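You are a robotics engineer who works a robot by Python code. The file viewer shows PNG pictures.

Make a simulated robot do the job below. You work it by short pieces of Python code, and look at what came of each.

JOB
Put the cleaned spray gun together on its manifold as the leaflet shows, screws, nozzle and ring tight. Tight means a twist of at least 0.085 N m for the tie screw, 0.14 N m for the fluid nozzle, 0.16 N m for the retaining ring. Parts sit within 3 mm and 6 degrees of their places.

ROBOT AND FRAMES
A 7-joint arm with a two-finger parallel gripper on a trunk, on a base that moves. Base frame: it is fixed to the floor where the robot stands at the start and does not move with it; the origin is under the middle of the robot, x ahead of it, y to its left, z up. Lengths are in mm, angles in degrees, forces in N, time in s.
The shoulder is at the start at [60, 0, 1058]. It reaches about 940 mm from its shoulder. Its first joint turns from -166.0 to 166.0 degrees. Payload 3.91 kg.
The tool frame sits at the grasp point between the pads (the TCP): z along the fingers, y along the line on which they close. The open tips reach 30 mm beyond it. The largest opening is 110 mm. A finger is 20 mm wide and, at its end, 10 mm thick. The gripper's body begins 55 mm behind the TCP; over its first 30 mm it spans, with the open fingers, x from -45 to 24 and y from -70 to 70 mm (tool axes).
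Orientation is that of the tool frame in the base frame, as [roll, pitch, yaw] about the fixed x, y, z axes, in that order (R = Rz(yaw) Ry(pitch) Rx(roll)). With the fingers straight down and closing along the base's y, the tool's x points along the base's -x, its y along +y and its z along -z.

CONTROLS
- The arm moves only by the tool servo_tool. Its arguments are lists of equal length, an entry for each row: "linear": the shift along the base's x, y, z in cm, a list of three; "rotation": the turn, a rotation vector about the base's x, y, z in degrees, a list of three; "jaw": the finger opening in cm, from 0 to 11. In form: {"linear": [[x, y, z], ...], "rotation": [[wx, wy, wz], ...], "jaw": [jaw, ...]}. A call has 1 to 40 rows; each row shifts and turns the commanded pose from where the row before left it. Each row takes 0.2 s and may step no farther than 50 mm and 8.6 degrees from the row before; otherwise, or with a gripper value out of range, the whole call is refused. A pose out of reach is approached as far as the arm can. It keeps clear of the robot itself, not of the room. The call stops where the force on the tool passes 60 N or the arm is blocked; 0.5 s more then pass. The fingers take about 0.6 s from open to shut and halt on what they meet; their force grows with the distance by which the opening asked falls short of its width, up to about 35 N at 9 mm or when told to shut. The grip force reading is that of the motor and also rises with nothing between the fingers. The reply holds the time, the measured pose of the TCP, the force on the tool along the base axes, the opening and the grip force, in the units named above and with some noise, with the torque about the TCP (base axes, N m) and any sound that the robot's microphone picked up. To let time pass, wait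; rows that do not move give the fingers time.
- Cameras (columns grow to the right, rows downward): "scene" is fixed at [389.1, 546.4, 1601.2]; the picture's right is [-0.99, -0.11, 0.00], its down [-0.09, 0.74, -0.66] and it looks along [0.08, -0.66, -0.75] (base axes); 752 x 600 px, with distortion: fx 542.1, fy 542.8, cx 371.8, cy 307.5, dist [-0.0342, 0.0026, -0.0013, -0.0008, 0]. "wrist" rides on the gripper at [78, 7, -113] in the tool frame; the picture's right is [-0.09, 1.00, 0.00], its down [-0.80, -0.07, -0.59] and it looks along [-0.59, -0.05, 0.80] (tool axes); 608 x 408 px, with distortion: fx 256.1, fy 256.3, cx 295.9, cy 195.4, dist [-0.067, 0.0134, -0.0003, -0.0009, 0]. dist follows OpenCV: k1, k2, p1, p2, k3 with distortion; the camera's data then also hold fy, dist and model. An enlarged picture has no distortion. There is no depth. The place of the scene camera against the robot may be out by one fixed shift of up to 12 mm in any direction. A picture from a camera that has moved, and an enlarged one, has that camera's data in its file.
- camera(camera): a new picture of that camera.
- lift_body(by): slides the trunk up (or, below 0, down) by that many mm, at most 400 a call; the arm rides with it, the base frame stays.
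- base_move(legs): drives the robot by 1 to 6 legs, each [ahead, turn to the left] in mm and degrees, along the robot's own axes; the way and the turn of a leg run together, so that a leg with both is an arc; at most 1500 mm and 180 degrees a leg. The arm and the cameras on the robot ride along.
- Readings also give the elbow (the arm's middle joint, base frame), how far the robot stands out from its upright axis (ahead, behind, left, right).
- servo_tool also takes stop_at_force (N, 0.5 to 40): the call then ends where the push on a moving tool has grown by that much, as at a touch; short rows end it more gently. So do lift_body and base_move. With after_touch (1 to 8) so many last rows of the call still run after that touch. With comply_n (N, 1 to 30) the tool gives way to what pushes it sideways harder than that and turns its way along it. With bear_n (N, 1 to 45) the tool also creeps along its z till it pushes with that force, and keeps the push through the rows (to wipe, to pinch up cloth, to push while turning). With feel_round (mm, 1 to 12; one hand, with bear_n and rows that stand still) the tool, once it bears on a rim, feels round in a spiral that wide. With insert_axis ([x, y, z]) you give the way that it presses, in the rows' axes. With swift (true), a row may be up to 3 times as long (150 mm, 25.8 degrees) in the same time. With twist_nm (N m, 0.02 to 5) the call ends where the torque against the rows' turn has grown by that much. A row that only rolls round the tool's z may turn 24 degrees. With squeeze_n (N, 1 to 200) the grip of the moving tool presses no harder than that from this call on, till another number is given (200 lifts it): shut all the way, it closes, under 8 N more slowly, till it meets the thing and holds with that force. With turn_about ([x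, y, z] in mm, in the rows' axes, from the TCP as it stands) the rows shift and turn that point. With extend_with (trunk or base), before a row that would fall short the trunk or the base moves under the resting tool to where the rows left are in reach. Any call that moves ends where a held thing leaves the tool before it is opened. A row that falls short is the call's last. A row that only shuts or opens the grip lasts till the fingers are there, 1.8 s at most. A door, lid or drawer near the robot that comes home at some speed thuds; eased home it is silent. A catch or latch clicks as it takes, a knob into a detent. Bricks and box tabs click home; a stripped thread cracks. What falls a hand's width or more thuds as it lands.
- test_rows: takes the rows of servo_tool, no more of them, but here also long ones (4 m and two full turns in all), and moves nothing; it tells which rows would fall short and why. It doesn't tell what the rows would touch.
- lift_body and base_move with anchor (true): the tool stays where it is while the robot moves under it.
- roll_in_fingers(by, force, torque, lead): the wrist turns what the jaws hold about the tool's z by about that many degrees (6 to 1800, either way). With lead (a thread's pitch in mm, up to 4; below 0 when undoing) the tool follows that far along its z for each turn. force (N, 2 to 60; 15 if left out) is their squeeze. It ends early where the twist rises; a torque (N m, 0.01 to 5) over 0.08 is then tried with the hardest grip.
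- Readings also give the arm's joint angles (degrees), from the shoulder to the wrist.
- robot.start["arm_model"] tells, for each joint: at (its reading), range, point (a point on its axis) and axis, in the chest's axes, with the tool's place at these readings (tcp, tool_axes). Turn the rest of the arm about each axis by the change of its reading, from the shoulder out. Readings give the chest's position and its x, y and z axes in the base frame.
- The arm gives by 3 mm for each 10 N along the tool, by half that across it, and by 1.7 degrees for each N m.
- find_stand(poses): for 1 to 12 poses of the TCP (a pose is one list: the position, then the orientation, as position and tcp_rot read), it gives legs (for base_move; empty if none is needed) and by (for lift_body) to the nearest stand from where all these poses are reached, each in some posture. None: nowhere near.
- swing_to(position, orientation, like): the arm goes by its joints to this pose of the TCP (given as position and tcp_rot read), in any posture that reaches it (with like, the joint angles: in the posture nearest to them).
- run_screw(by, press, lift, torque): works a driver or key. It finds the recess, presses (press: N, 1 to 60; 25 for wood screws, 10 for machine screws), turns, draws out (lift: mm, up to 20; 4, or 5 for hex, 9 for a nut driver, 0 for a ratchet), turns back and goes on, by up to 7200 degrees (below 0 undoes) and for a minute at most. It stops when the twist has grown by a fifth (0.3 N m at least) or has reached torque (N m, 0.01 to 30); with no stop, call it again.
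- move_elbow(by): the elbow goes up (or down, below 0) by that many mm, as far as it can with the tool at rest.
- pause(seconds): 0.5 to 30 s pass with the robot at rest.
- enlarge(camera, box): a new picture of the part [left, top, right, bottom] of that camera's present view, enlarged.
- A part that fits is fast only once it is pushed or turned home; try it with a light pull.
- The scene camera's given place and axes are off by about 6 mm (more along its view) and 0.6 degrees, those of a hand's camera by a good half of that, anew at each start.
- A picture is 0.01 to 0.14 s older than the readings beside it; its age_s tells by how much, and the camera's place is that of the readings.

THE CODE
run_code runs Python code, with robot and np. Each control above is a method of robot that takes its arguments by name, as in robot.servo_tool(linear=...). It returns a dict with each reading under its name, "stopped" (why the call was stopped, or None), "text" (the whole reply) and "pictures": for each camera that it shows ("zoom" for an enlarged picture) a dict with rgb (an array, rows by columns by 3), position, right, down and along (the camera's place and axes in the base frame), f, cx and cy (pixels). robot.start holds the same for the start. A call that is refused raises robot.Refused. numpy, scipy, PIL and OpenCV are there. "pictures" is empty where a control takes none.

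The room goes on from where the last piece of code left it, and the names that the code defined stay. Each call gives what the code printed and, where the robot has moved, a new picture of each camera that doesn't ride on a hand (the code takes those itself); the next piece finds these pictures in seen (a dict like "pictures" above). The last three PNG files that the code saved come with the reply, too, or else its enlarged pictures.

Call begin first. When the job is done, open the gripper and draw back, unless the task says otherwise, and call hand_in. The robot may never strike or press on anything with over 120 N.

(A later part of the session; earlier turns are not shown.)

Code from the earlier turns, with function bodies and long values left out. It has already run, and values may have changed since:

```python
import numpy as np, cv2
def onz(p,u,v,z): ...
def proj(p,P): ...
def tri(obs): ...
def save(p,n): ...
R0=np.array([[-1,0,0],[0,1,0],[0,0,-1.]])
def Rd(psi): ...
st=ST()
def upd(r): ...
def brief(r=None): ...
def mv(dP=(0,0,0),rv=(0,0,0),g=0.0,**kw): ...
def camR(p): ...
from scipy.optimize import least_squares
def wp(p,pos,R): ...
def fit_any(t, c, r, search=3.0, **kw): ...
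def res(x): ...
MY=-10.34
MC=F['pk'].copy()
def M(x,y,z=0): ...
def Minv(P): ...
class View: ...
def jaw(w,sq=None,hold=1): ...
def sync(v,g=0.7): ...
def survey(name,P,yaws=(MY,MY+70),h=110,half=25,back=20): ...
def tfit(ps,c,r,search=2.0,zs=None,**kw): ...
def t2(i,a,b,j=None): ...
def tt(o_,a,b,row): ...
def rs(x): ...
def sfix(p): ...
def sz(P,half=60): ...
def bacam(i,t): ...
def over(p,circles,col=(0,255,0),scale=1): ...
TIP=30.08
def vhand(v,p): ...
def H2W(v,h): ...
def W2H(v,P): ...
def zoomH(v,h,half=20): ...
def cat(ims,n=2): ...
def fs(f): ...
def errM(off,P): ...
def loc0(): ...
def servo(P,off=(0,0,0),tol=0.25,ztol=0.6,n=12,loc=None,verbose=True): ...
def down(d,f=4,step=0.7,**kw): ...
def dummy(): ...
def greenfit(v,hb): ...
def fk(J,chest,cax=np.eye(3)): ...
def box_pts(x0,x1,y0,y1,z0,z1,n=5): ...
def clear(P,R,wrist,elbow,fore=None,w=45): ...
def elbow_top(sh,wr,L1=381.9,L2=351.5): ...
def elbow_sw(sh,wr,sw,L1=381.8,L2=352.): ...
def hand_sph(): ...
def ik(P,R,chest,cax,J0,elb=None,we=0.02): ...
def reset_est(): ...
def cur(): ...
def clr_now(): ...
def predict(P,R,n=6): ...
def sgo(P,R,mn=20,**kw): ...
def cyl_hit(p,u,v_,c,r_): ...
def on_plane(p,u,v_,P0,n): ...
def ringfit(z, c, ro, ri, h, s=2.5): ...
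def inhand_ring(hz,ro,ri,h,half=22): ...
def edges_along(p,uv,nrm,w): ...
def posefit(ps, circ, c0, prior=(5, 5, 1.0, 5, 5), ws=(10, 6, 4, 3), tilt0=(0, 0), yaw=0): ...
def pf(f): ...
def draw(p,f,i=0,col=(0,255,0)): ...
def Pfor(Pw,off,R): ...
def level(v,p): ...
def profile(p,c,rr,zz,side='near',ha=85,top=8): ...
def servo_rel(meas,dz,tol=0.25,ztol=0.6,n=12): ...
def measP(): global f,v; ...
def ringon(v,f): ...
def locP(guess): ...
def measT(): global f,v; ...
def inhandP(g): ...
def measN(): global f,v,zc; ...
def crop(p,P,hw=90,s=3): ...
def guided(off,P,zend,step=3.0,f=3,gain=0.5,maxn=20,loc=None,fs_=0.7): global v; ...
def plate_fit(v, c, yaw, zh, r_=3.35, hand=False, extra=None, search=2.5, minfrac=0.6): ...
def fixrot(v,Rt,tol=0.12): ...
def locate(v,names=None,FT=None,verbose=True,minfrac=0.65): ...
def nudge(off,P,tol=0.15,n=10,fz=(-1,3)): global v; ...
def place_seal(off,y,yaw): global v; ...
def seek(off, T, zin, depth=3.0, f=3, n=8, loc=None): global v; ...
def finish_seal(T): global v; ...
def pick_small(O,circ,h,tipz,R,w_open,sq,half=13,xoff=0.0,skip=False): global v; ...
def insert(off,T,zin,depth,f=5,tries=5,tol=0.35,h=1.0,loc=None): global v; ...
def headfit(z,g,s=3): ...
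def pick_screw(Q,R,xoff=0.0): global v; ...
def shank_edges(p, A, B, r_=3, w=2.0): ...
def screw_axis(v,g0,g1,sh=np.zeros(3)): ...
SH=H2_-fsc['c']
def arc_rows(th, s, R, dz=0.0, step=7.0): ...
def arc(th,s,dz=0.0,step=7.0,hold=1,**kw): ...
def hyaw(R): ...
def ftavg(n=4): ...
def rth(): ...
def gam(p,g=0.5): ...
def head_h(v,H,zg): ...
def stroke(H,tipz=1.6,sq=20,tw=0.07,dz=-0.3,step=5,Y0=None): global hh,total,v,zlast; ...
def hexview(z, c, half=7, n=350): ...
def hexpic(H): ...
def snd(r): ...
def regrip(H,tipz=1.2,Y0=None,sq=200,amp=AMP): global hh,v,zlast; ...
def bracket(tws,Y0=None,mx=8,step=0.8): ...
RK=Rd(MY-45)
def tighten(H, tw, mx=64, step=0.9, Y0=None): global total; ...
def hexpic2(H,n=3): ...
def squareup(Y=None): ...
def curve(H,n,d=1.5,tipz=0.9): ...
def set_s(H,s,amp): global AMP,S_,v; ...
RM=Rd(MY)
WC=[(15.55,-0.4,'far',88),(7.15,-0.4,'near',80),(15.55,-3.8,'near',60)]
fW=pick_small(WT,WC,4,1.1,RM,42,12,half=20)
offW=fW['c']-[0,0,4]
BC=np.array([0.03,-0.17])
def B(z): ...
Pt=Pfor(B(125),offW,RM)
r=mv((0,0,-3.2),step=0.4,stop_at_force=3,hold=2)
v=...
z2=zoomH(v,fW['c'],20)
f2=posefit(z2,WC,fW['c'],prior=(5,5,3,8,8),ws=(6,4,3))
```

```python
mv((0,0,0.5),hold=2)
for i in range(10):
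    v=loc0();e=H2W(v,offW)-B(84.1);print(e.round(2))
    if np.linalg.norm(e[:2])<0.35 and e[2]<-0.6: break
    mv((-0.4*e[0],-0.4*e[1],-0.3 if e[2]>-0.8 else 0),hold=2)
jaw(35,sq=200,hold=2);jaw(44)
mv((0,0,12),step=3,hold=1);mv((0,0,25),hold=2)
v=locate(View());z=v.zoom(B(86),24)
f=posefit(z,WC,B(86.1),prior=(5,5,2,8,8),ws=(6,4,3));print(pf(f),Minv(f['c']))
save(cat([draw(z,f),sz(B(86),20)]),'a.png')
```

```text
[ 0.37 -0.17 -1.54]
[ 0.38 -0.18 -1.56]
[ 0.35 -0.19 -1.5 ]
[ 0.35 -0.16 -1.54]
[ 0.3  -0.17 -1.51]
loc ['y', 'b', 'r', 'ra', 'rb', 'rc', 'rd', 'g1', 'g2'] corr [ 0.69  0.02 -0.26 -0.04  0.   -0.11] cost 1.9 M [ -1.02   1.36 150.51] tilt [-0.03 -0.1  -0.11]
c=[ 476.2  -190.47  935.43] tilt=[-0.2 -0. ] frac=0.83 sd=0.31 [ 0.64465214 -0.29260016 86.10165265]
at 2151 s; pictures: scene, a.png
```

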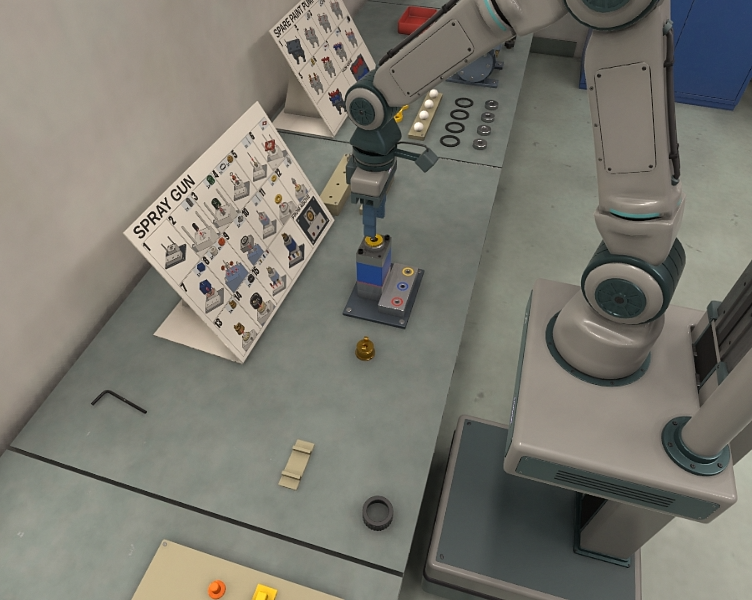

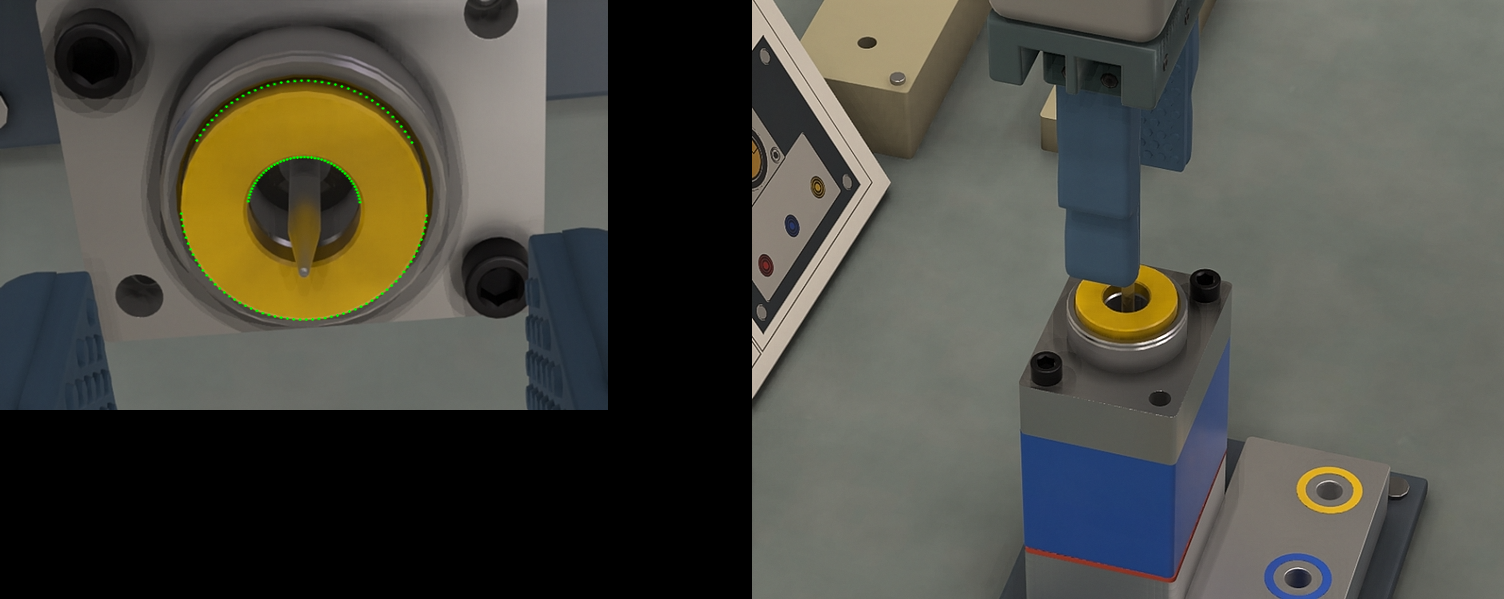

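```python
sgo((450,-200,1060),RM)
r=upd(robot.base_move(legs=[[62,0]]));reset_est();print(r['robot x, y, heading'],r['position'],r['stopped'])
NZ=np.array([577,-590.4,829.5])
sgo((540,-480,1020),RK,jaw=40)
sgo((NZ[0],NZ[1],NZ[2]+TIP+45),RK)
v=View();zn1=v.zoom(NZ+[0,0,10],16);v1=v
RK2=Rd(MY+20)
sgo((NZ[0],NZ[1],NZ[2]+TIP+45),RK2)
v=View();zn2=v.zoom(NZ+[0,0,10],16)
s_=sz(NZ+[0,0,10],20)
save(cat([cv2.resize(zn1['rgb'],None,fx=1.5,fy=1.5),cv2.resize(zn2['rgb'],None,fx=1.5,fy=1.5),crop(s_,NZ+[0,0,10],90,3)]),'a.png')
```

```text
[450.6, -199.4, 1061.3] [20.2, 8.0, 3.3, 116.5, -0.5, 55.3, -16.3] {'hand_leaf': 265, 'hand_wall': 456, 'arm_leaf': 331, 'arm_wall': 453, 'fing_leaf': 260, 'fing_wall': 498, 'hand_tab': 317} [ 173.  -61. 1434.] 
[95.5, -18.0, -10.3] [513.5, -213.0, 1061.2] None
[537.3, -479.7, 1019.9] [33.2, 37.7, -10.1, 78.3, 6.8, 64.6, 1.1] {'hand_leaf': 118, 'hand_wall': 306, 'arm_leaf': 201, 'arm_wall': 317, 'fing_leaf': 124, 'fing_wall': 340, 'hand_tab': 275} [ 340. -213. 1342.] 
[576.5, -588.0, 905.9] [39.6, 64.7, -8.9, 45.2, 8.5, 70.6, -1.1] {'hand_leaf': 127, 'hand_wall': 248, 'arm_leaf': 171, 'arm_wall': 258, 'fing_leaf': 160, 'fing_wall': 282, 'hand_tab': 161} [ 384. -306. 1191.] 
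[575.0, -590.8, 905.1] [43.9, 64.7, 2.4, 44.7, -2.4, 70.8, -61.9] {'hand_leaf': 133, 'hand_wall': 256, 'arm_leaf': 173, 'arm_wall': 258, 'fing_leaf': 161, 'fing_wall': 294, 'hand_tab': 160} [ 369. -319. 1191.]
at 2160 s; pictures: scene, a.png
```

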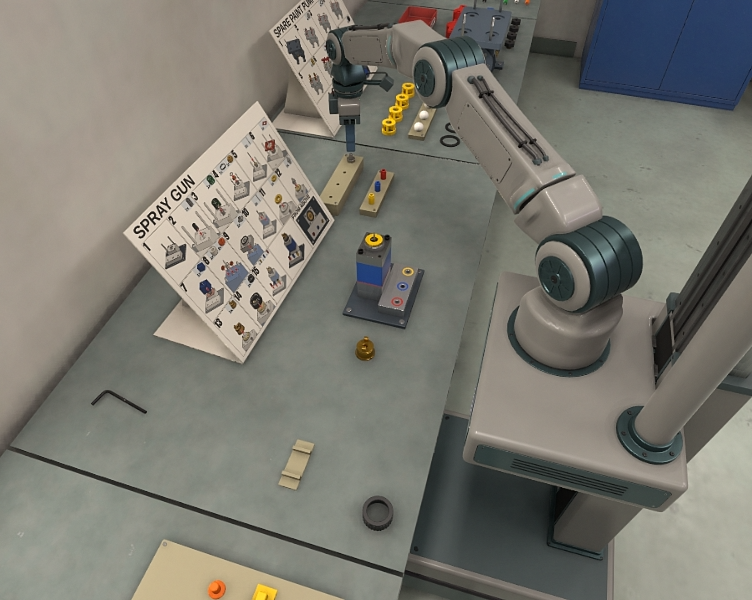

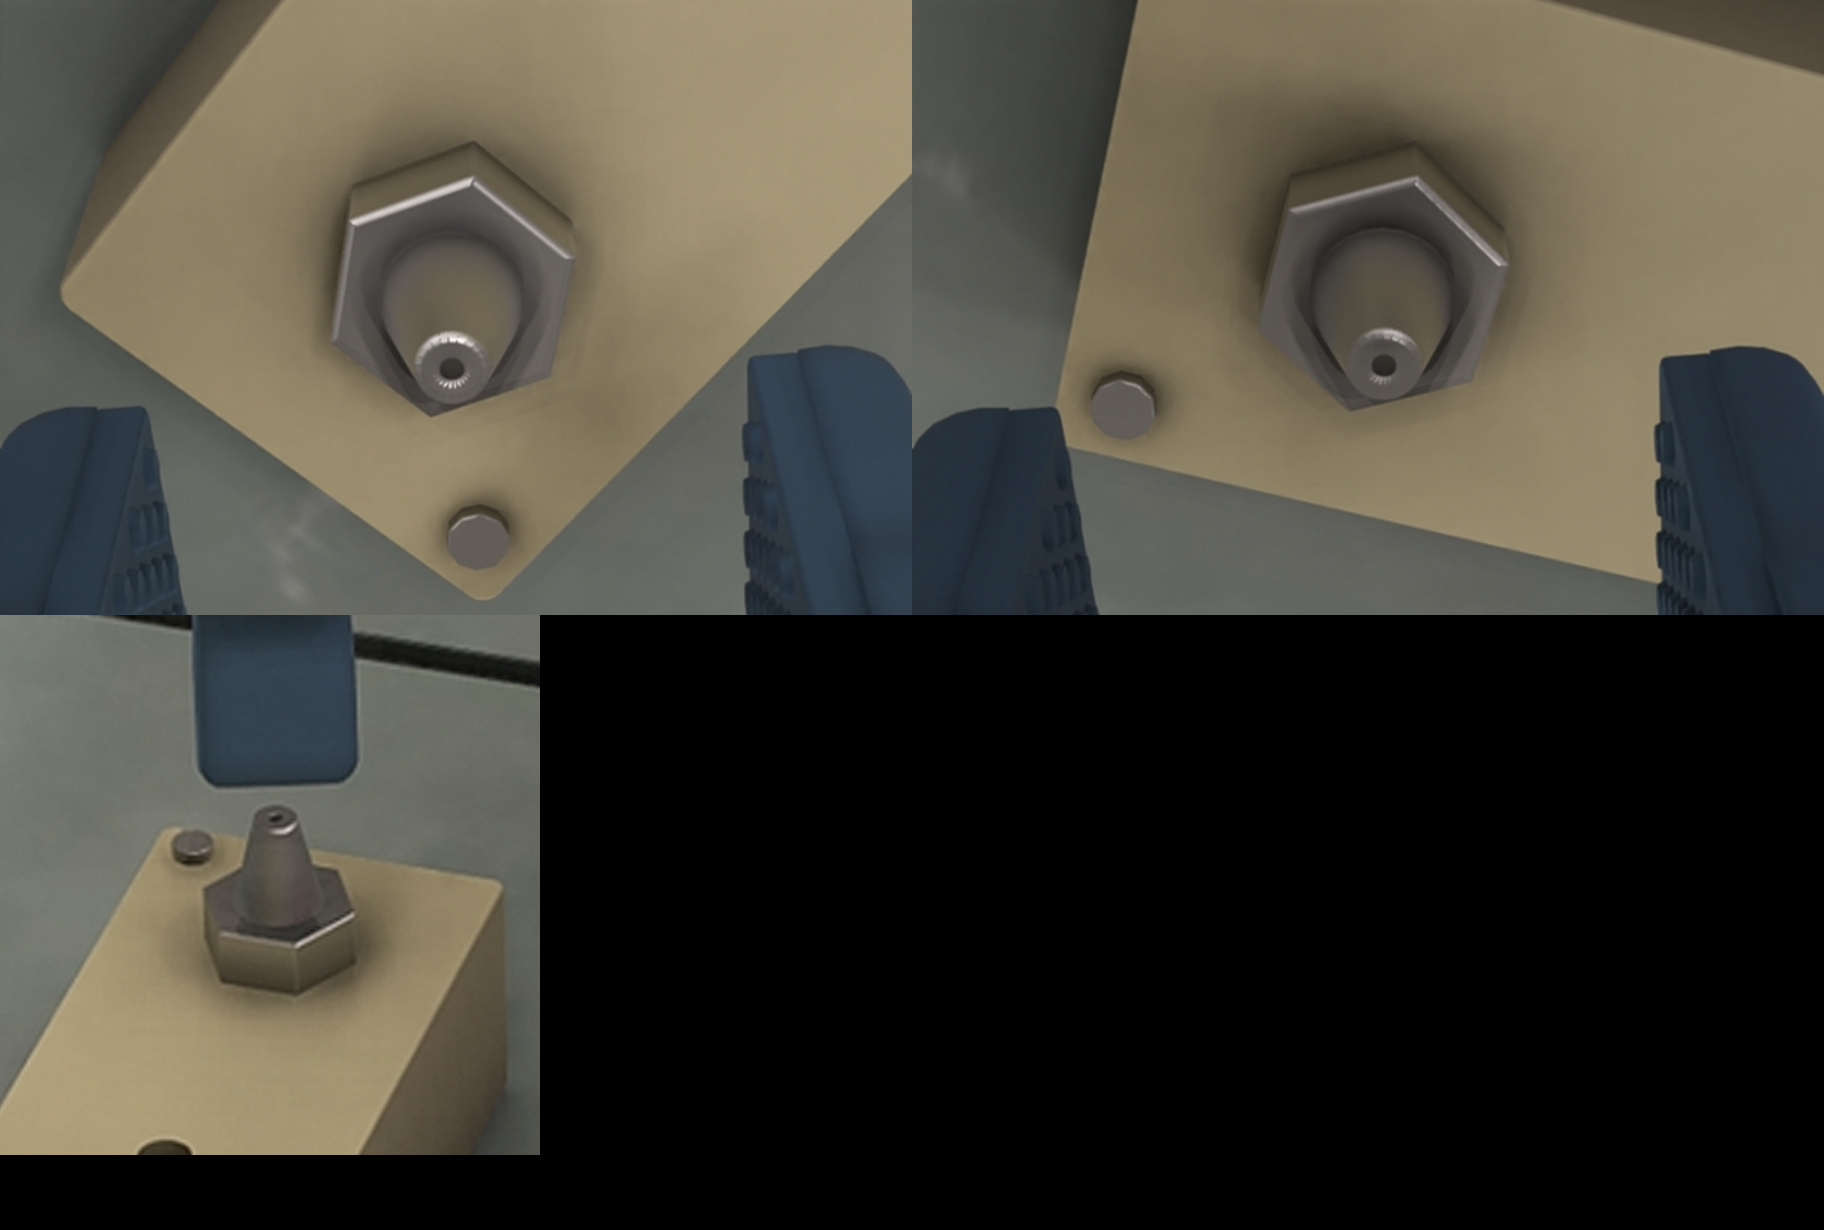

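```python
T1=np.array([(473,177),(574,259),(550,377),(432,417),(332,340),(349,222)],float);B1=np.array([(474,141),(571,220),(353,185)],float)
T2=np.array([(1416,177),(1508,264),(1474,380),(1351,411),(1260,327),(1288,209)],float)-[912,0];B2=np.array([(1415,142),(1504,229),(1292,175)],float)-[912,0]
def px(a): return (np.array(a,float)+0.5)/1.5-0.5
for z_,T,Bm,tp in ((zn1,T1,B1,(451,370)),(zn2,T2,B2,(1384-912,365))):
    def rs(x):
        a=np.radians(x[3]-60*np.arange(6));P=np.c_[x[0]+x[4]*np.cos(a),x[1]+x[4]*np.sin(a),np.full(6,829.5+x[2])];Q=P[[0,1,5]].copy();Q[:,2]=829.5
        return np.r_[(proj(z_,P)-px(T)).ravel(),(proj(z_,Q)-px(Bm)).ravel(),proj(z_,[x[0],x[1],829.5+x[5]])[0]-px(tp)]
    p0=onz(z_,*px(T[0]),837);a0=np.degrees(np.arctan2(p0[1]-NZ[1],p0[0]-NZ[0]))
    s=least_squares(rs,[577,-590.4,8,a0,10,22]);print(s.x.round(2),s.cost)
dummy()
```

```text
[ 576.69 -590.49    8.2   109.84   11.07   21.55] 3.0037730976708286
[ 576.71 -589.09    7.69  169.96   11.02   20.91] 3.015470541913499
at 2160 s; pictures: a.png
```

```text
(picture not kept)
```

```python
def hexfit(p,c0,a0,prior=(5,5,1.5,10),ws=(10,6,4,3),near_bottom=True):
    # c = centre of the hexagon's underside; a = direction of a corner
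    cam=p['position'];x=np.r_[c0,a0].astype(float);x0=x.copy();RH=11.0
    segs=[]
    for k in range(6):
        m=np.radians(a0+60*k+30);nrm=np.array([np.cos(m),np.sin(m)]);d=(cam[:2]-np.array(c0[:2]))@nrm/np.linalg.norm(cam[:2]-np.array(c0[:2]))
        if d>0.45 and near_bottom: segs.append((k,0.3,0.12,0.88))
        if d<-0.45: segs.append((k,7.7,0.1,0.9))
    def model(x,dt=0):
        out=[]
        for k,zz,t0,t1 in segs:
            a=np.radians(x[3]+60*k);b=np.radians(x[3]+60*k+60);A=RH*np.array([np.cos(a),np.sin(a)]);Bq=RH*np.array([np.cos(b),np.sin(b)])
            t=np.linspace(t0,t1,14)[:,None]+dt;out.append(np.c_[x[:2]+A+(Bq-A)*t,np.full(14,x[2]+zz)])
        th=np.radians(np.arange(0,360,24.))+dt*5
        out.append(np.c_[x[0]+1.0*np.cos(th),x[1]+1.0*np.sin(th),np.full(len(th),x[2]+HTIP)])
        return proj(p,np.vstack(out))
    for w in ws:
        uv=model(x);t=model(x,0.01)-uv;t/=np.linalg.norm(t,axis=1)[:,None];n=np.stack([t[:,1],-t[:,0]],1)
        E,ok=edges_along(p,uv,n,w)
        f=lambda q:np.r_[(((model(q)-E)*n).sum(1))[ok],(q-x0)/np.array(prior)*3]
        s=least_squares(f,x,loss='cauchy',f_scale=0.8);x=s.x
    e=s.fun[:-4]
    return dict(c=x[:3],a=x[3],tilt=np.array([x[3],0]),frac=round((abs(e)<1.2).sum()/len(uv),2),sd=round(float(np.std(e[abs(e)<1.2])),2),uv=[model(x)])
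HTIP=21.5
NZ=np.array([576.7,-589.8,829.5])
sgo((NZ[0],NZ[1],NZ[2]+TIP+26),RM,jaw=28)
v=View();z=v.zoom(NZ+[0,0,8],14);f=hexfit(z,NZ,-10.1,prior=(5,5,3,10));print(pf(f))
save(cv2.resize(draw(z,f),None,fx=2,fy=2),'a.png')
```

```text
[574.3, -589.8, 886.4] [42.6, 65.6, -1.0, 46.1, 1.0, 68.4, -43.3] {'hand_leaf': 126, 'hand_wall': 264, 'arm_leaf': 168, 'arm_wall': 259, 'fing_leaf': 165, 'fing_wall': 306, 'hand_tab': 142} [ 375. -317. 1185.] 
c=[ 576.82 -590.25  830.02] tilt=[-10.5   0. ] frac=0.75 sd=0.36
at 2161 s; pictures: scene, a.png
```

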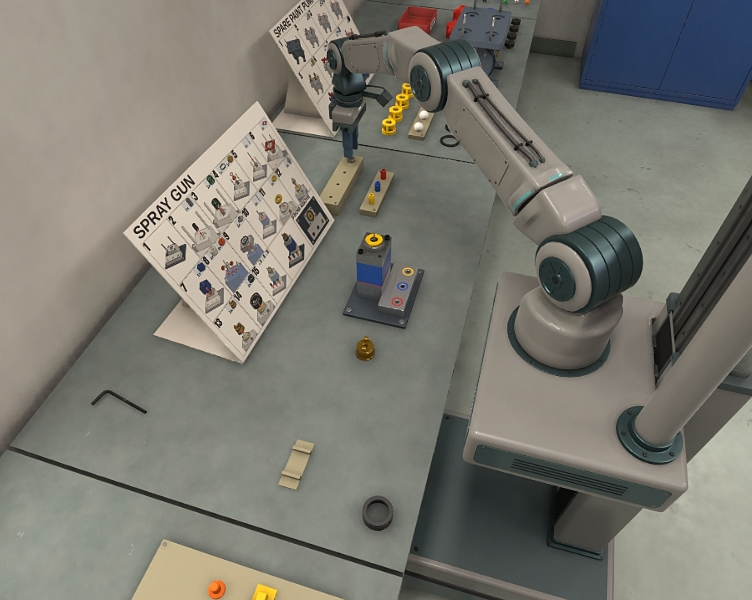

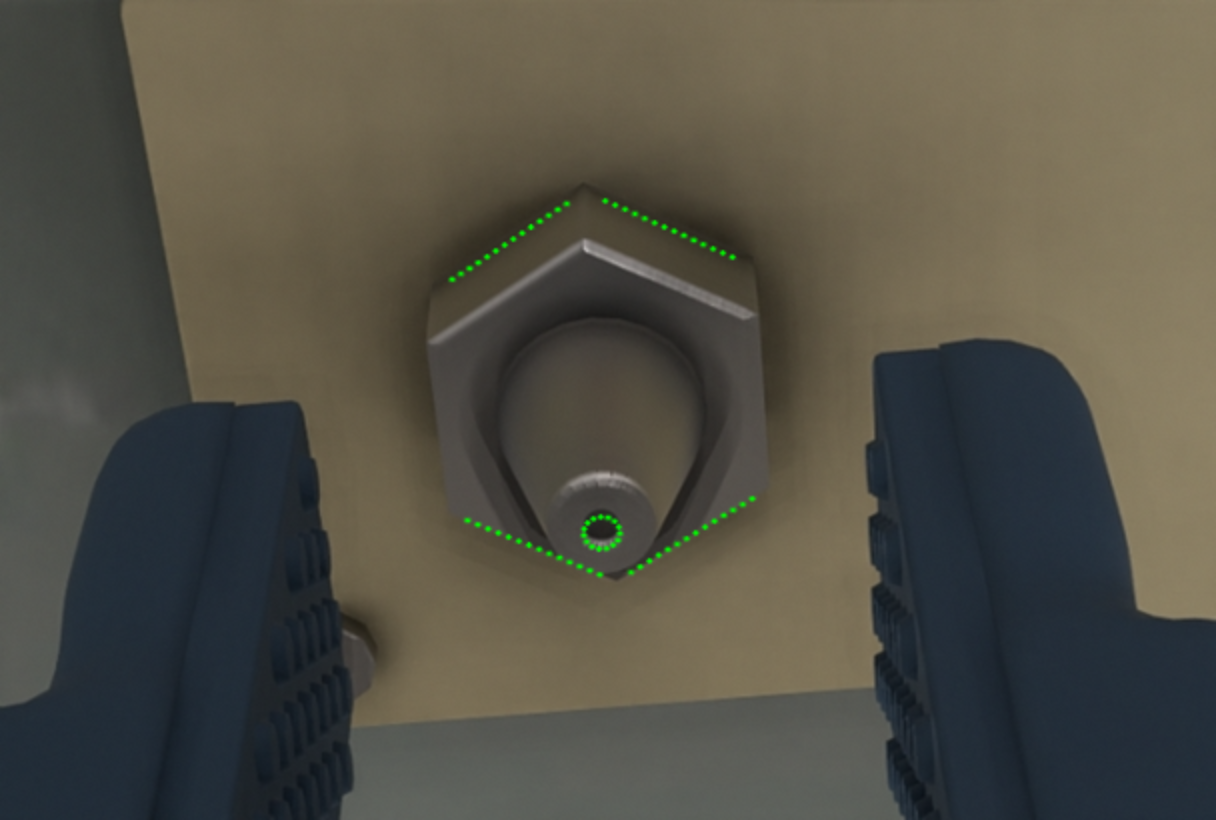

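```python
NZ=f['c'].copy();NZ[2]=829.7
goal=np.array([0,-0.1,-TIP-1.8])
e=NZ+[0,0,6]-H2W(v,goal);mv(e,step=4,hold=2,stop_at_force=3)
for i in range(9):
    v=View();g=W2H(v,NZ);z=zoomH(v,g+[0,0,8],14);f=hexfit(z,g,0,prior=(5,5,0.7,10));e=f['c']-goal;print(pf(f))
    if abs(e[1])<0.35 and abs(e[0])<0.7 and abs(e[2])<0.7: break
    r=mv(np.where(abs(e)>1.5,1,0.55)*(v.R@R0.T@e),step=1.5,hold=2,stop_at_force=3)
    if r['stopped']: print('stop',r['force'])
if abs(f['a'])>0.4: mv((0,0,0),(0,0,f['a']),hold=2)
jaw(23);jaw(0,sq=20,hold=4);brief()
r=mv((0,0,22),step=1.5,hold=2,stop_at_force=8);brief()
v=View();z2=zoomH(v,f['c']+[0,0,3],18);fN=hexfit(z2,f['c'],0,prior=(5,5,1.5,10));print('held',pf(fN))
s_=sz(st.P-[0,0,40],20)
save(cat([draw(z,f),draw(z2,fN),crop(s_,st.P-[0,0,40],100,3)]),'a.png')
```

```text
c=[ -1.1   -0.88 -36.58] tilt=[-0.6  0. ] frac=0.58 sd=0.53
c=[ -0.68   0.73 -31.31] tilt=[0.1 0. ] frac=0.68 sd=0.26
c=[ -0.51  -0.16 -31.25] tilt=[-0.2  0. ] frac=0.65 sd=0.28
t=2167.7 P=[576.2, -588.2, 862.3] rot=[179.9, -0.1, 169.8] F=[-0.11, -0.01, 0.36] T=[-0.03, -0.01, -0.01] w=18.2 g=20.7 J=[42.5, 67.8, -1.0, 45.7, 0.9, 66.7, -43.2]  ["joints allow a turn about the tool's z of: [230.0, -140.0]"]
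t=2171.3 P=[578.5, -590.2, 885.0] rot=[179.9, -0.1, 169.8] F=[-0.01, -0.23, -0.15] T=[-0.04, -0.02, 0.01] w=18.3 g=20.5 J=[42.5, 66.1, -1.0, 45.3, 0.9, 68.7, -43.2]  ["joints allow a turn about the tool's z of: [230.0, -140.0]"]
held c=[ -0.79  -0.1  -31.21] tilt=[0.2 0. ] frac=0.56 sd=0.33
at 2171 s; pictures: scene, a.png
```

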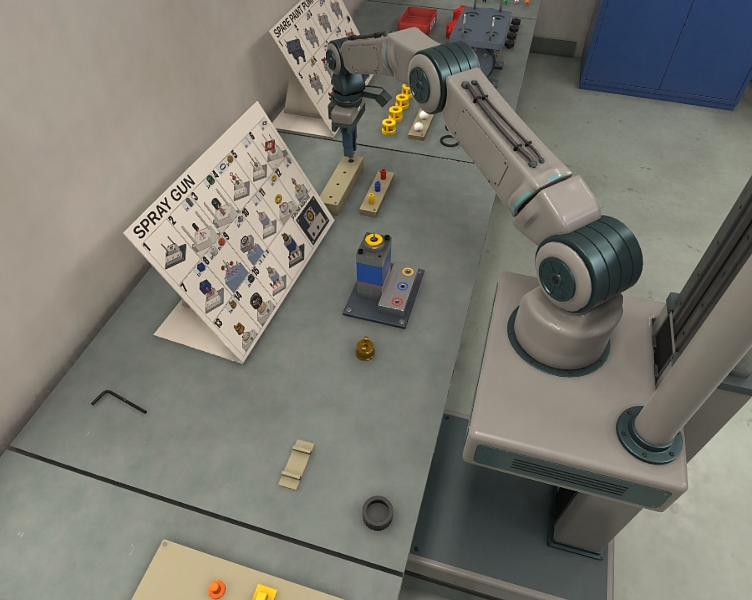

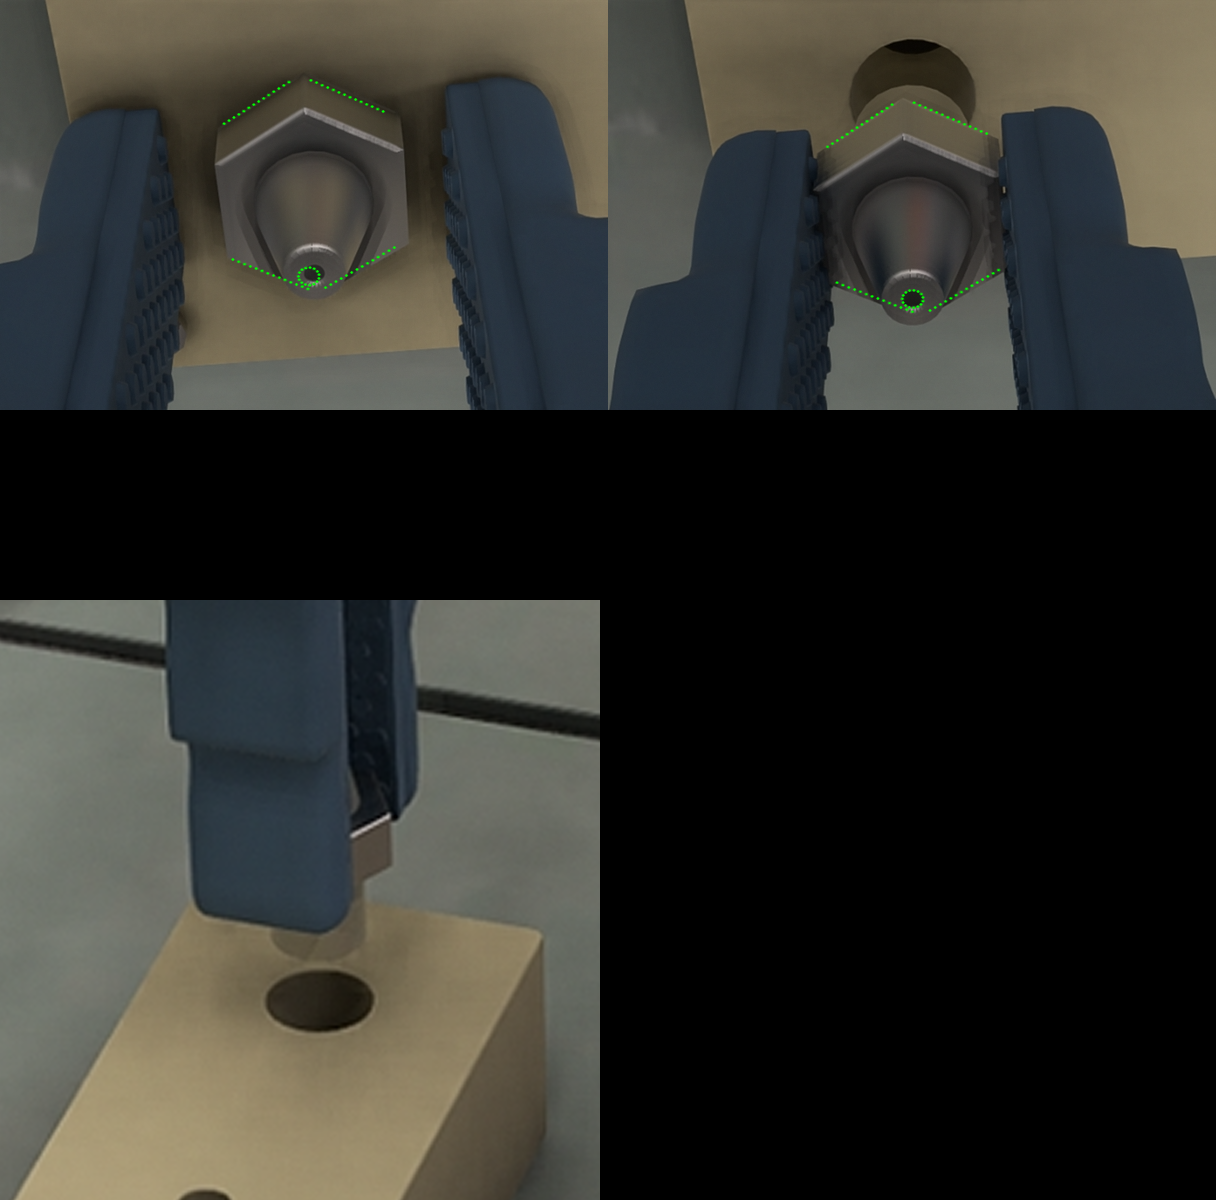

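```python
mv((0,0,30),hold=1)
sgo((545,-500,1000),RM)
sgo((500,-300,1040),RM)
RN=Rd(MY+90)
offN=fN['c'].copy()
sgo(Pfor(B(135),offN,RN),RN)
v=locate(View());print(fixrot(v,RN));sync(v)
v=servo(B(126),offN,tol=0.5,ztol=1.0,n=5);v=locate(View())
z2=zoomH(v,offN+[0,0,3],18);fN=hexfit(z2,offN,0,prior=(5,5,1.5,10));print('held',pf(fN))
c=H2W(v,fN['c']);s_=sz(c,20);s2=wp(s_,s_['position']+SH,camR(s_));s3=crop(s2,c-[0,0,8],150,3)
save(cat([cv2.resize(draw(z2,fN),None,fx=1.5,fy=1.5),over(s3,[(c-[0,0,12],6.0),(c+[0,0,21.5],1.0),(B(86.1),15.55),(B(105),0.5)])]),'a.png')
```

```text
[545.2, -500.7, 998.8] [39.6, 41.5, -1.0, 74.3, 0.7, 64.2, -40.7] {'hand_leaf': 124, 'hand_wall': 309, 'arm_leaf': 186, 'arm_wall': 305, 'fing_leaf': 131, 'fing_wall': 351, 'hand_tab': 254} [ 337. -243. 1322.] 
[501.0, -298.9, 1041.8] [28.5, 14.7, 0.7, 111.2, -0.3, 54.1, -27.6] {'hand_leaf': 191, 'hand_wall': 388, 'arm_leaf': 256, 'arm_wall': 385, 'fing_leaf': 188, 'fing_wall': 430, 'hand_tab': 297} [ 261. -111. 1420.] 
[474.9, -188.1, 1015.0] [30.5, 6.5, 14.8, 127.8, -2.3, 46.0, -104.1] {'hand_leaf': 209, 'hand_wall': 416, 'arm_leaf': 289, 'arm_wall': 431, 'fing_leaf': 213, 'fing_wall': 462, 'hand_tab': 270} [ 223.  -73. 1436.] 
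loc ['y', 'b', 'r', 'rc', 'rd', 'g2'] corr [-0.29 -0.06 -0.08  0.01 -0.03  0.02] cost 0.5 M [ -1.52   0.84 165.47] tilt [-0.02  0.02 89.99]
[0.03 0.01 0.01]
servo [[1.41, -0.44, -8.27], '..5..', [0.22, -0.63, -0.31], [0.02, 0.44, -0.3]] n 6
loc ['y', 'b', 'r', 'rc', 'rd', 'g2'] corr [-0.26 -0.04  0.24  0.08  0.   -0.05] cost 0.6 M [ -0.01   0.17 157.44] tilt [ 0.03 -0.01 89.83]
held c=[ -0.08  -0.21 -32.8 ] tilt=[0.1 0. ] frac=0.68 sd=0.24
at 2182 s; pictures: scene, a.png
```

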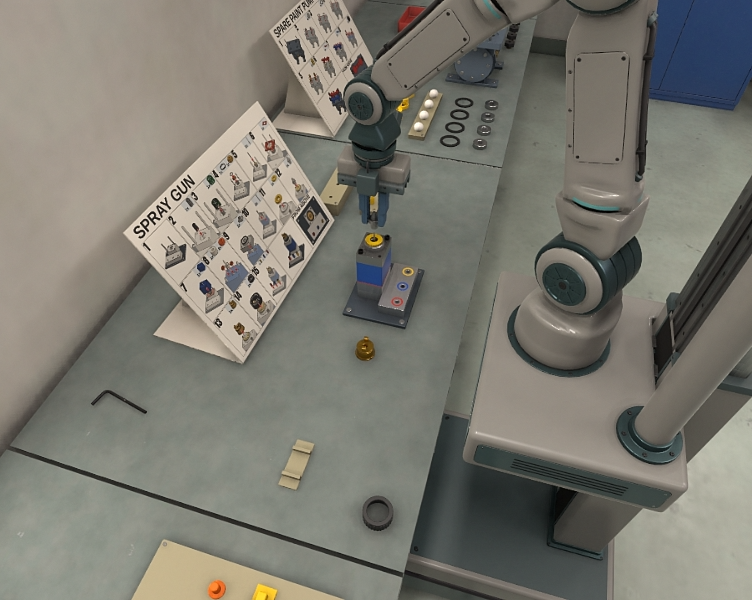

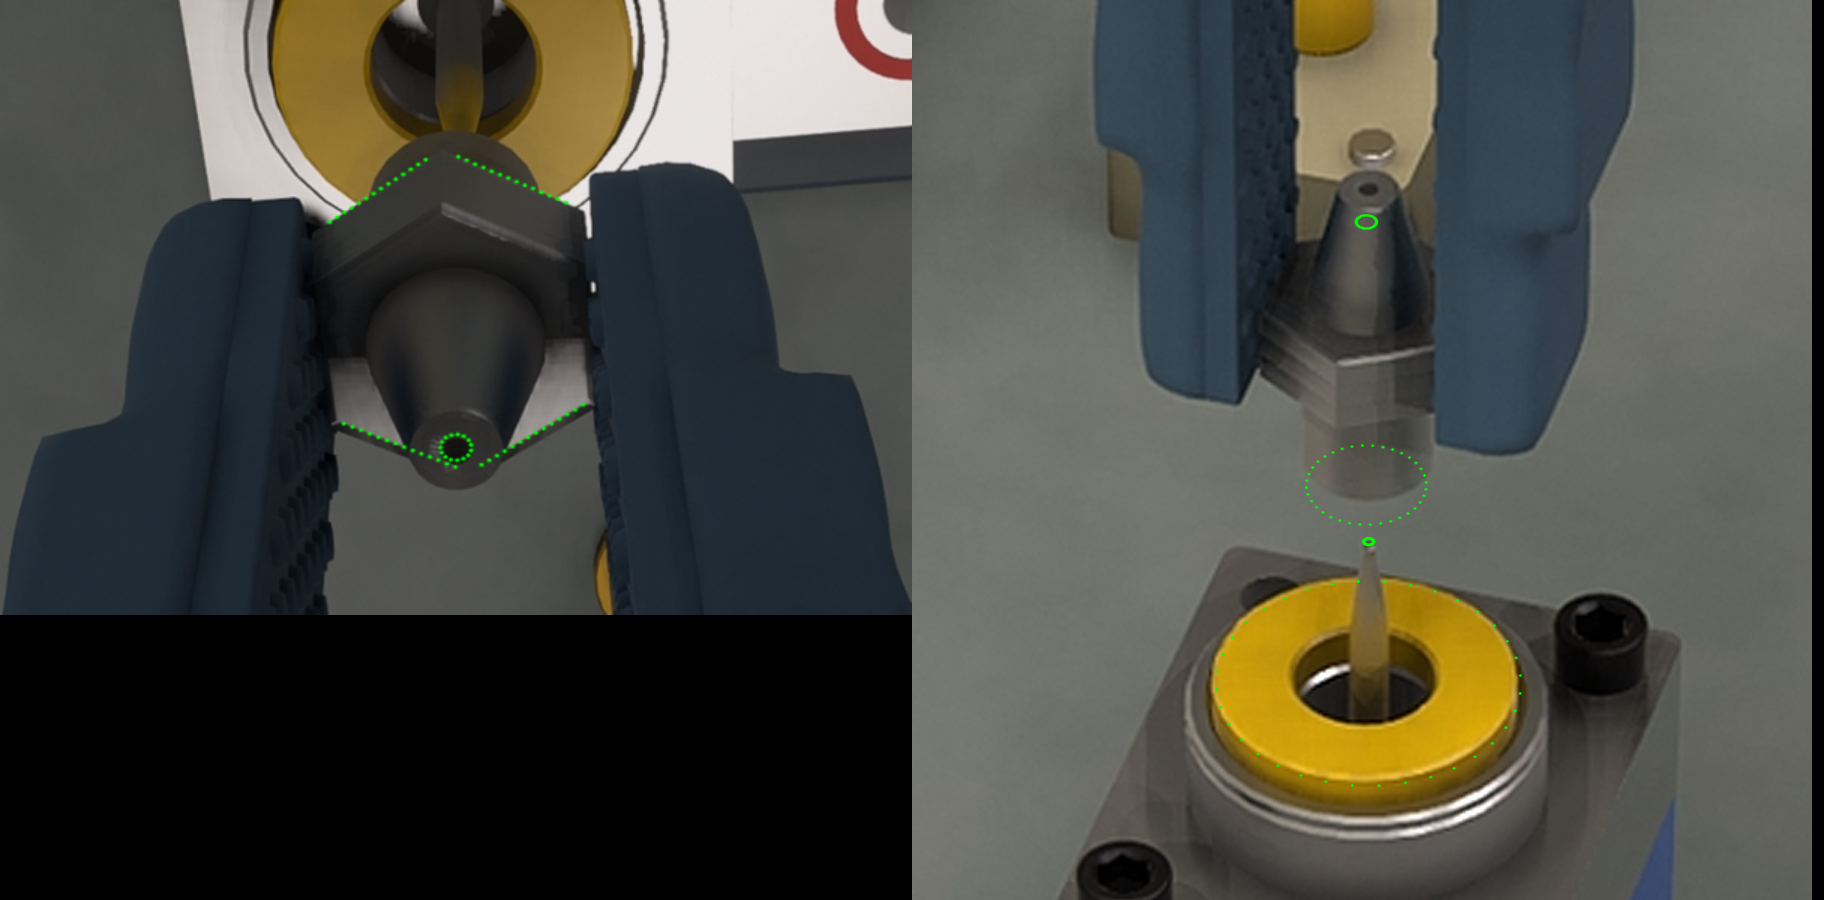

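```python
zw=v.zoom(H2W(v,fN['c']+[0,0,21.5]),8);ft=fit_any(zw,H2W(v,fN['c']+[0,0,21.5]),1.0,1.0);print(fs(ft))
X,res=tri([(zw,*proj(zw,ft['c'])[0]),(s3,1368-912,189)]);print(W2H(v,X).round(2),res)
s4=crop(s_,c-[0,0,8],150,3)
fw=fit_any(s2,M(0.64,-0.29,85.7),15.55,1.5);print('washer by scene',Minv(fw['c']).round(2))
print('needle tip',Minv(onz(s3,1370-912,546,MC[2]+105)).round(2))
dummy()
```

```text
c=[ 475.87 -189.76  995.48] r=1.00 frac=1.0 sd=0.024
[-1.57 -0.24 -8.5 ] [0.19, 0.19]
washer by scene [ 0.75 -1.1  85.7 ]
needle tip [ -0.35   0.48 105.  ]
at 2182 s; pictures: a.png
```

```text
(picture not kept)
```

```python
offN=np.array([-1.3,-0.2,-30.5])
v=servo(B(121),offN,tol=0.4,ztol=1.0,n=8)
e,r=guided(offN,B(86.1),15.5,step=4,f=2.5,gain=0.5,fs_=0.8)
if r is None:
    v=servo(M(0.3,-0.2,101),offN,tol=0.3,ztol=0.7,n=10)
    s_=sz(B(95),20);a=crop(s_,B(95),120,3)
    e,r=guided(offN,B(86.1),1,step=2,f=3,gain=0.5,fs_=0.5)
s_=sz(B(95),20);save(cat([a,crop(s_,B(95),120,3),v.zoom(B(92),24)]),'a.png');brief()
```

```text
servo [[0.02, 0.96, -5.94], '..8..', [-0.22, 0.44, 0.02], [-0.23, 0.4, 0.02]] n 6
  [ 0.21 -0.43 34.93] -> [-0.14, 0.14, 0.15]  
  [-0.72  0.44 30.74] -> [-0.19, 0.1, 0.01]  
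  [ 0.69  0.95 26.55] -> [0.21, 0.55, -1.08]  
  [ 0.18 -0.68 21.91] -> [-0.22, 0.06, -0.43]  
  [-0.72  0.33 18.24] -> [0.17, -0.07, -0.67]  
at [ 0.1   0.66 15.47]
servo [[0.16, -0.74, -0.58], '..10..', [-0.74, 0.14, 0.1], [-0.76, 0.13, 0.13]] n 6
  [ 1.   -0.26 14.88] -> [-0.59, -0.67, 1.83] STOP 
stopped at [-0.9   0.42 13.32]
t=2204.2 P=[475.6, -188.0, 979.9] rot=[-180.0, -0.1, -100.5] F=[-0.59, -0.67, 1.83] T=[0.01, -0.01, 0.01] w=18.3 g=20.2 J=[29.6, 10.6, 14.3, 130.1, -4.0, 39.8, -102.2] STOP:stopped in row 7: the force on the tool changed by as much as was asked; the commanded pose now lies on the row's line, as far along as the tool got ["joints allow a turn about the tool's z of: [340.0, -130.0]", "stopped in row 7: the force on the tool changed by as much as was asked; the commanded pose now lies on the row's line, as far along as the tool got"]
at 2204 s; pictures: scene, a.png
```

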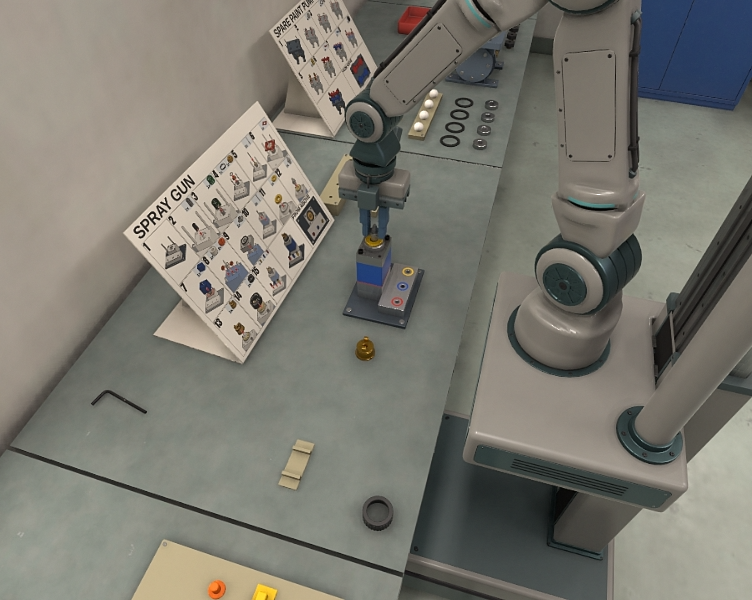

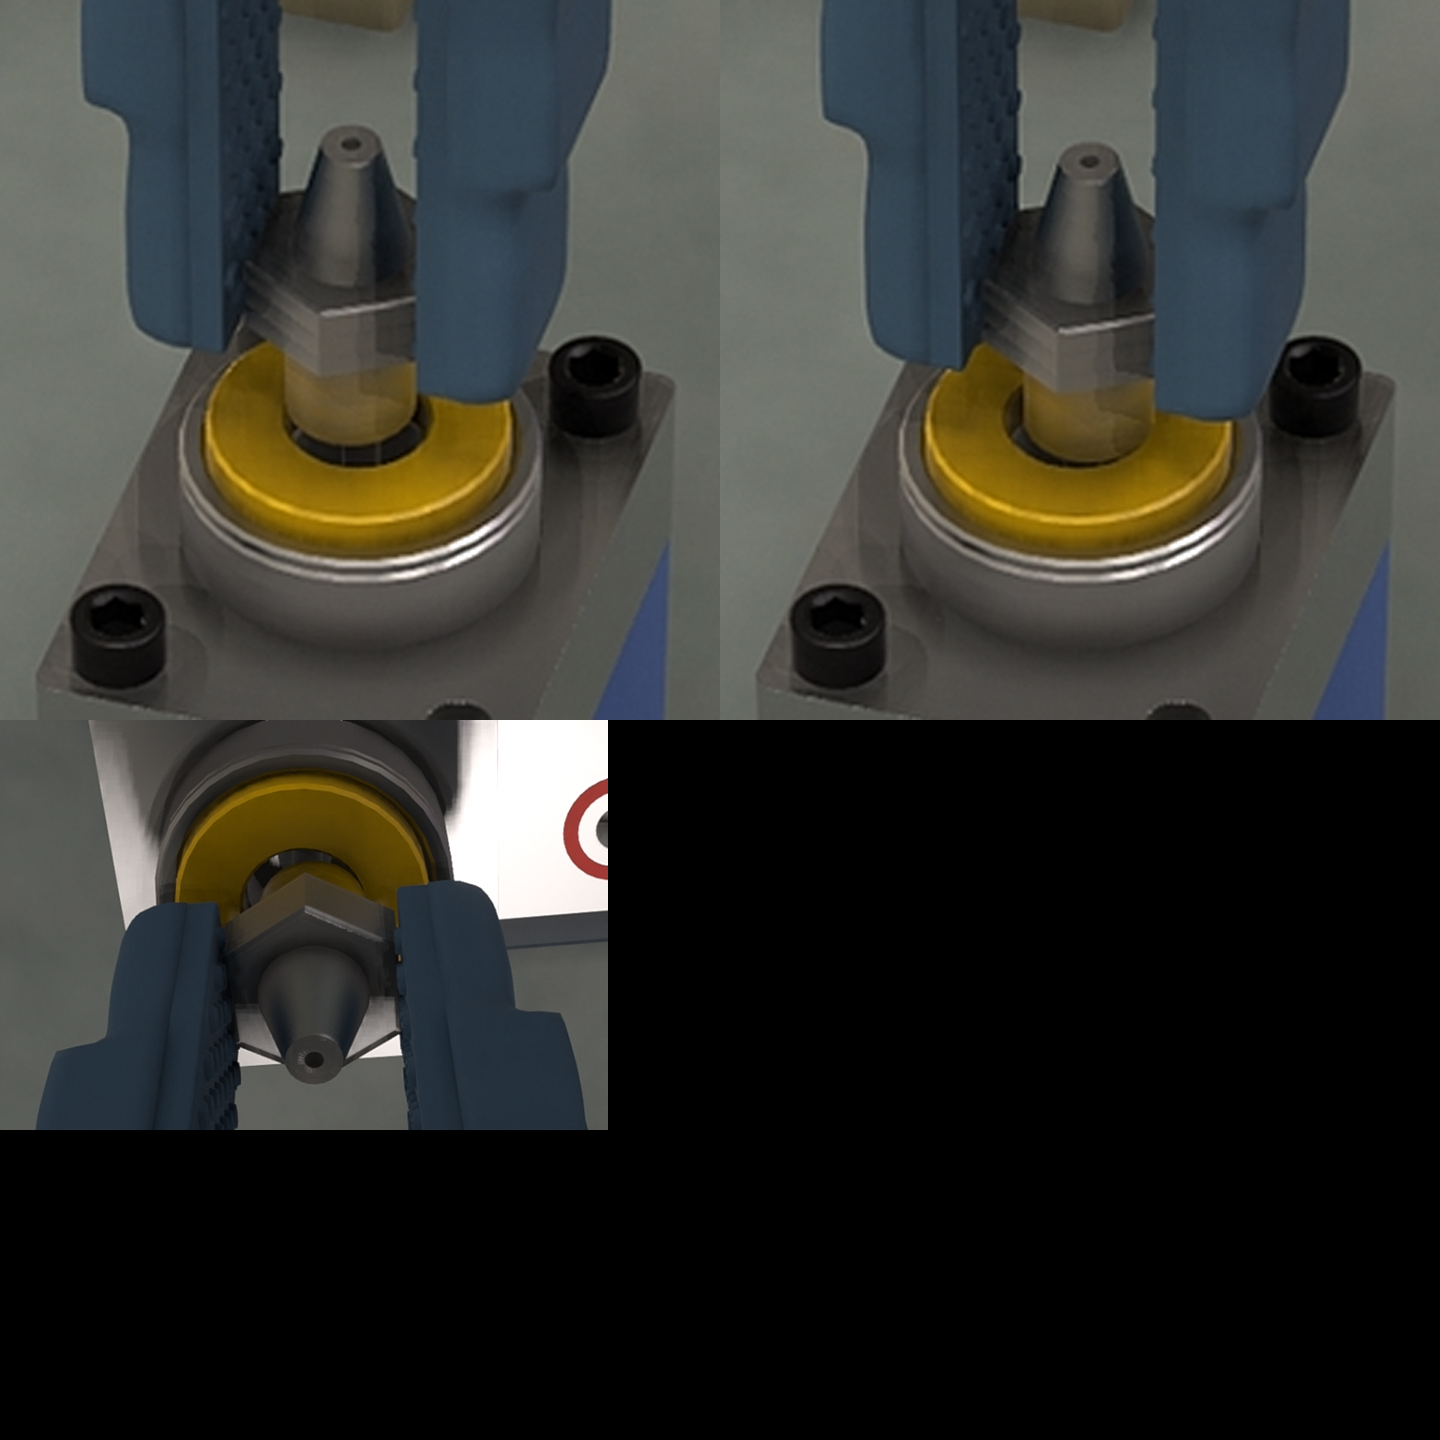

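```python
mv((0.7,-0.3,0.7),hold=2)
T_=M(0.3,-0.2,86.1)
for k in range(14):
    v=loc0();e=H2W(v,offN)-T_;F=np.array(upd(robot.pause(seconds=0.6))['mean force']);print(e.round(2),F)
    lat=np.linalg.norm(e[:2])
    if F[2]>2.5 and lat<0.6 and e[2]<8: break
    dz=0.5 if F[2]>2.5 else (-1.5 if lat<0.65 else 0)
    r=mv((-0.45*e[0],-0.45*e[1],dz),step=0.5,hold=2,stop_at_force=4)
    if e[2]<11: T_=B(86.1)
s_=sz(B(95),20);save(cat([crop(s_,B(95),120,3),v.zoom(B(92),24)]),'a.png');brief()
```

```text
[-0.17  0.62 13.24] [-0.26 -0.07  0.05]
[-0.83 -0.75 11.97] [-0.16  0.36 -0.16]
[-0.86  0.32 11.95] [-0.18  0.59  0.12]
[-0.85  0.28 11.88] [-0.03 -0.54 -0.11]
[ 0.2   0.41 11.87] [ 0.2  -0.01 -0.63]
[ 0.18  0.39 11.76] [-0.12  0.04 -0.3 ]
[0.32 0.27 9.48] [-0.05 -0.06 -0.38]
[0.67 0.18 8.27] [ 0.06 -0.12  2.23]
[0.68 0.22 8.31] [-0.17 -0.25  0.65]
[0.72 0.24 8.3 ] [-0.59 -0.08  0.13]
[0.7  0.25 8.3 ] [-0.14  0.    0.23]
[-0.41  0.3   6.97] [-0.49 -0.21 -0.38]
[ 0.06 -0.46  5.76] [-0.24  1.08 -0.26]
[ 0.05 -0.14  4.19] [ 1.04  0.61 -1.11]
t=2228.8 P=[476.3, -188.7, 969.3] rot=[-180.0, -0.1, -100.5] F=[-0.3, 0.0, -0.6] T=[0.0, 0.01, 0.01] w=18.3 g=20.9 J=[29.4, 11.8, 14.1, 130.5, -4.6, 38.2, -101.7] STOP:stopped in row 3: the force on the tool changed by as much as was asked; the commanded pose now lies on the row's line, as far along as the tool got ["joints allow a turn about the tool's z of: [340.0, -130.0]", "stopped in row 3: the force on the tool changed by as much as was asked; the commanded pose now lies on the row's line, as far along as the tool got"]
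at 2229 s; pictures: scene, a.png
```

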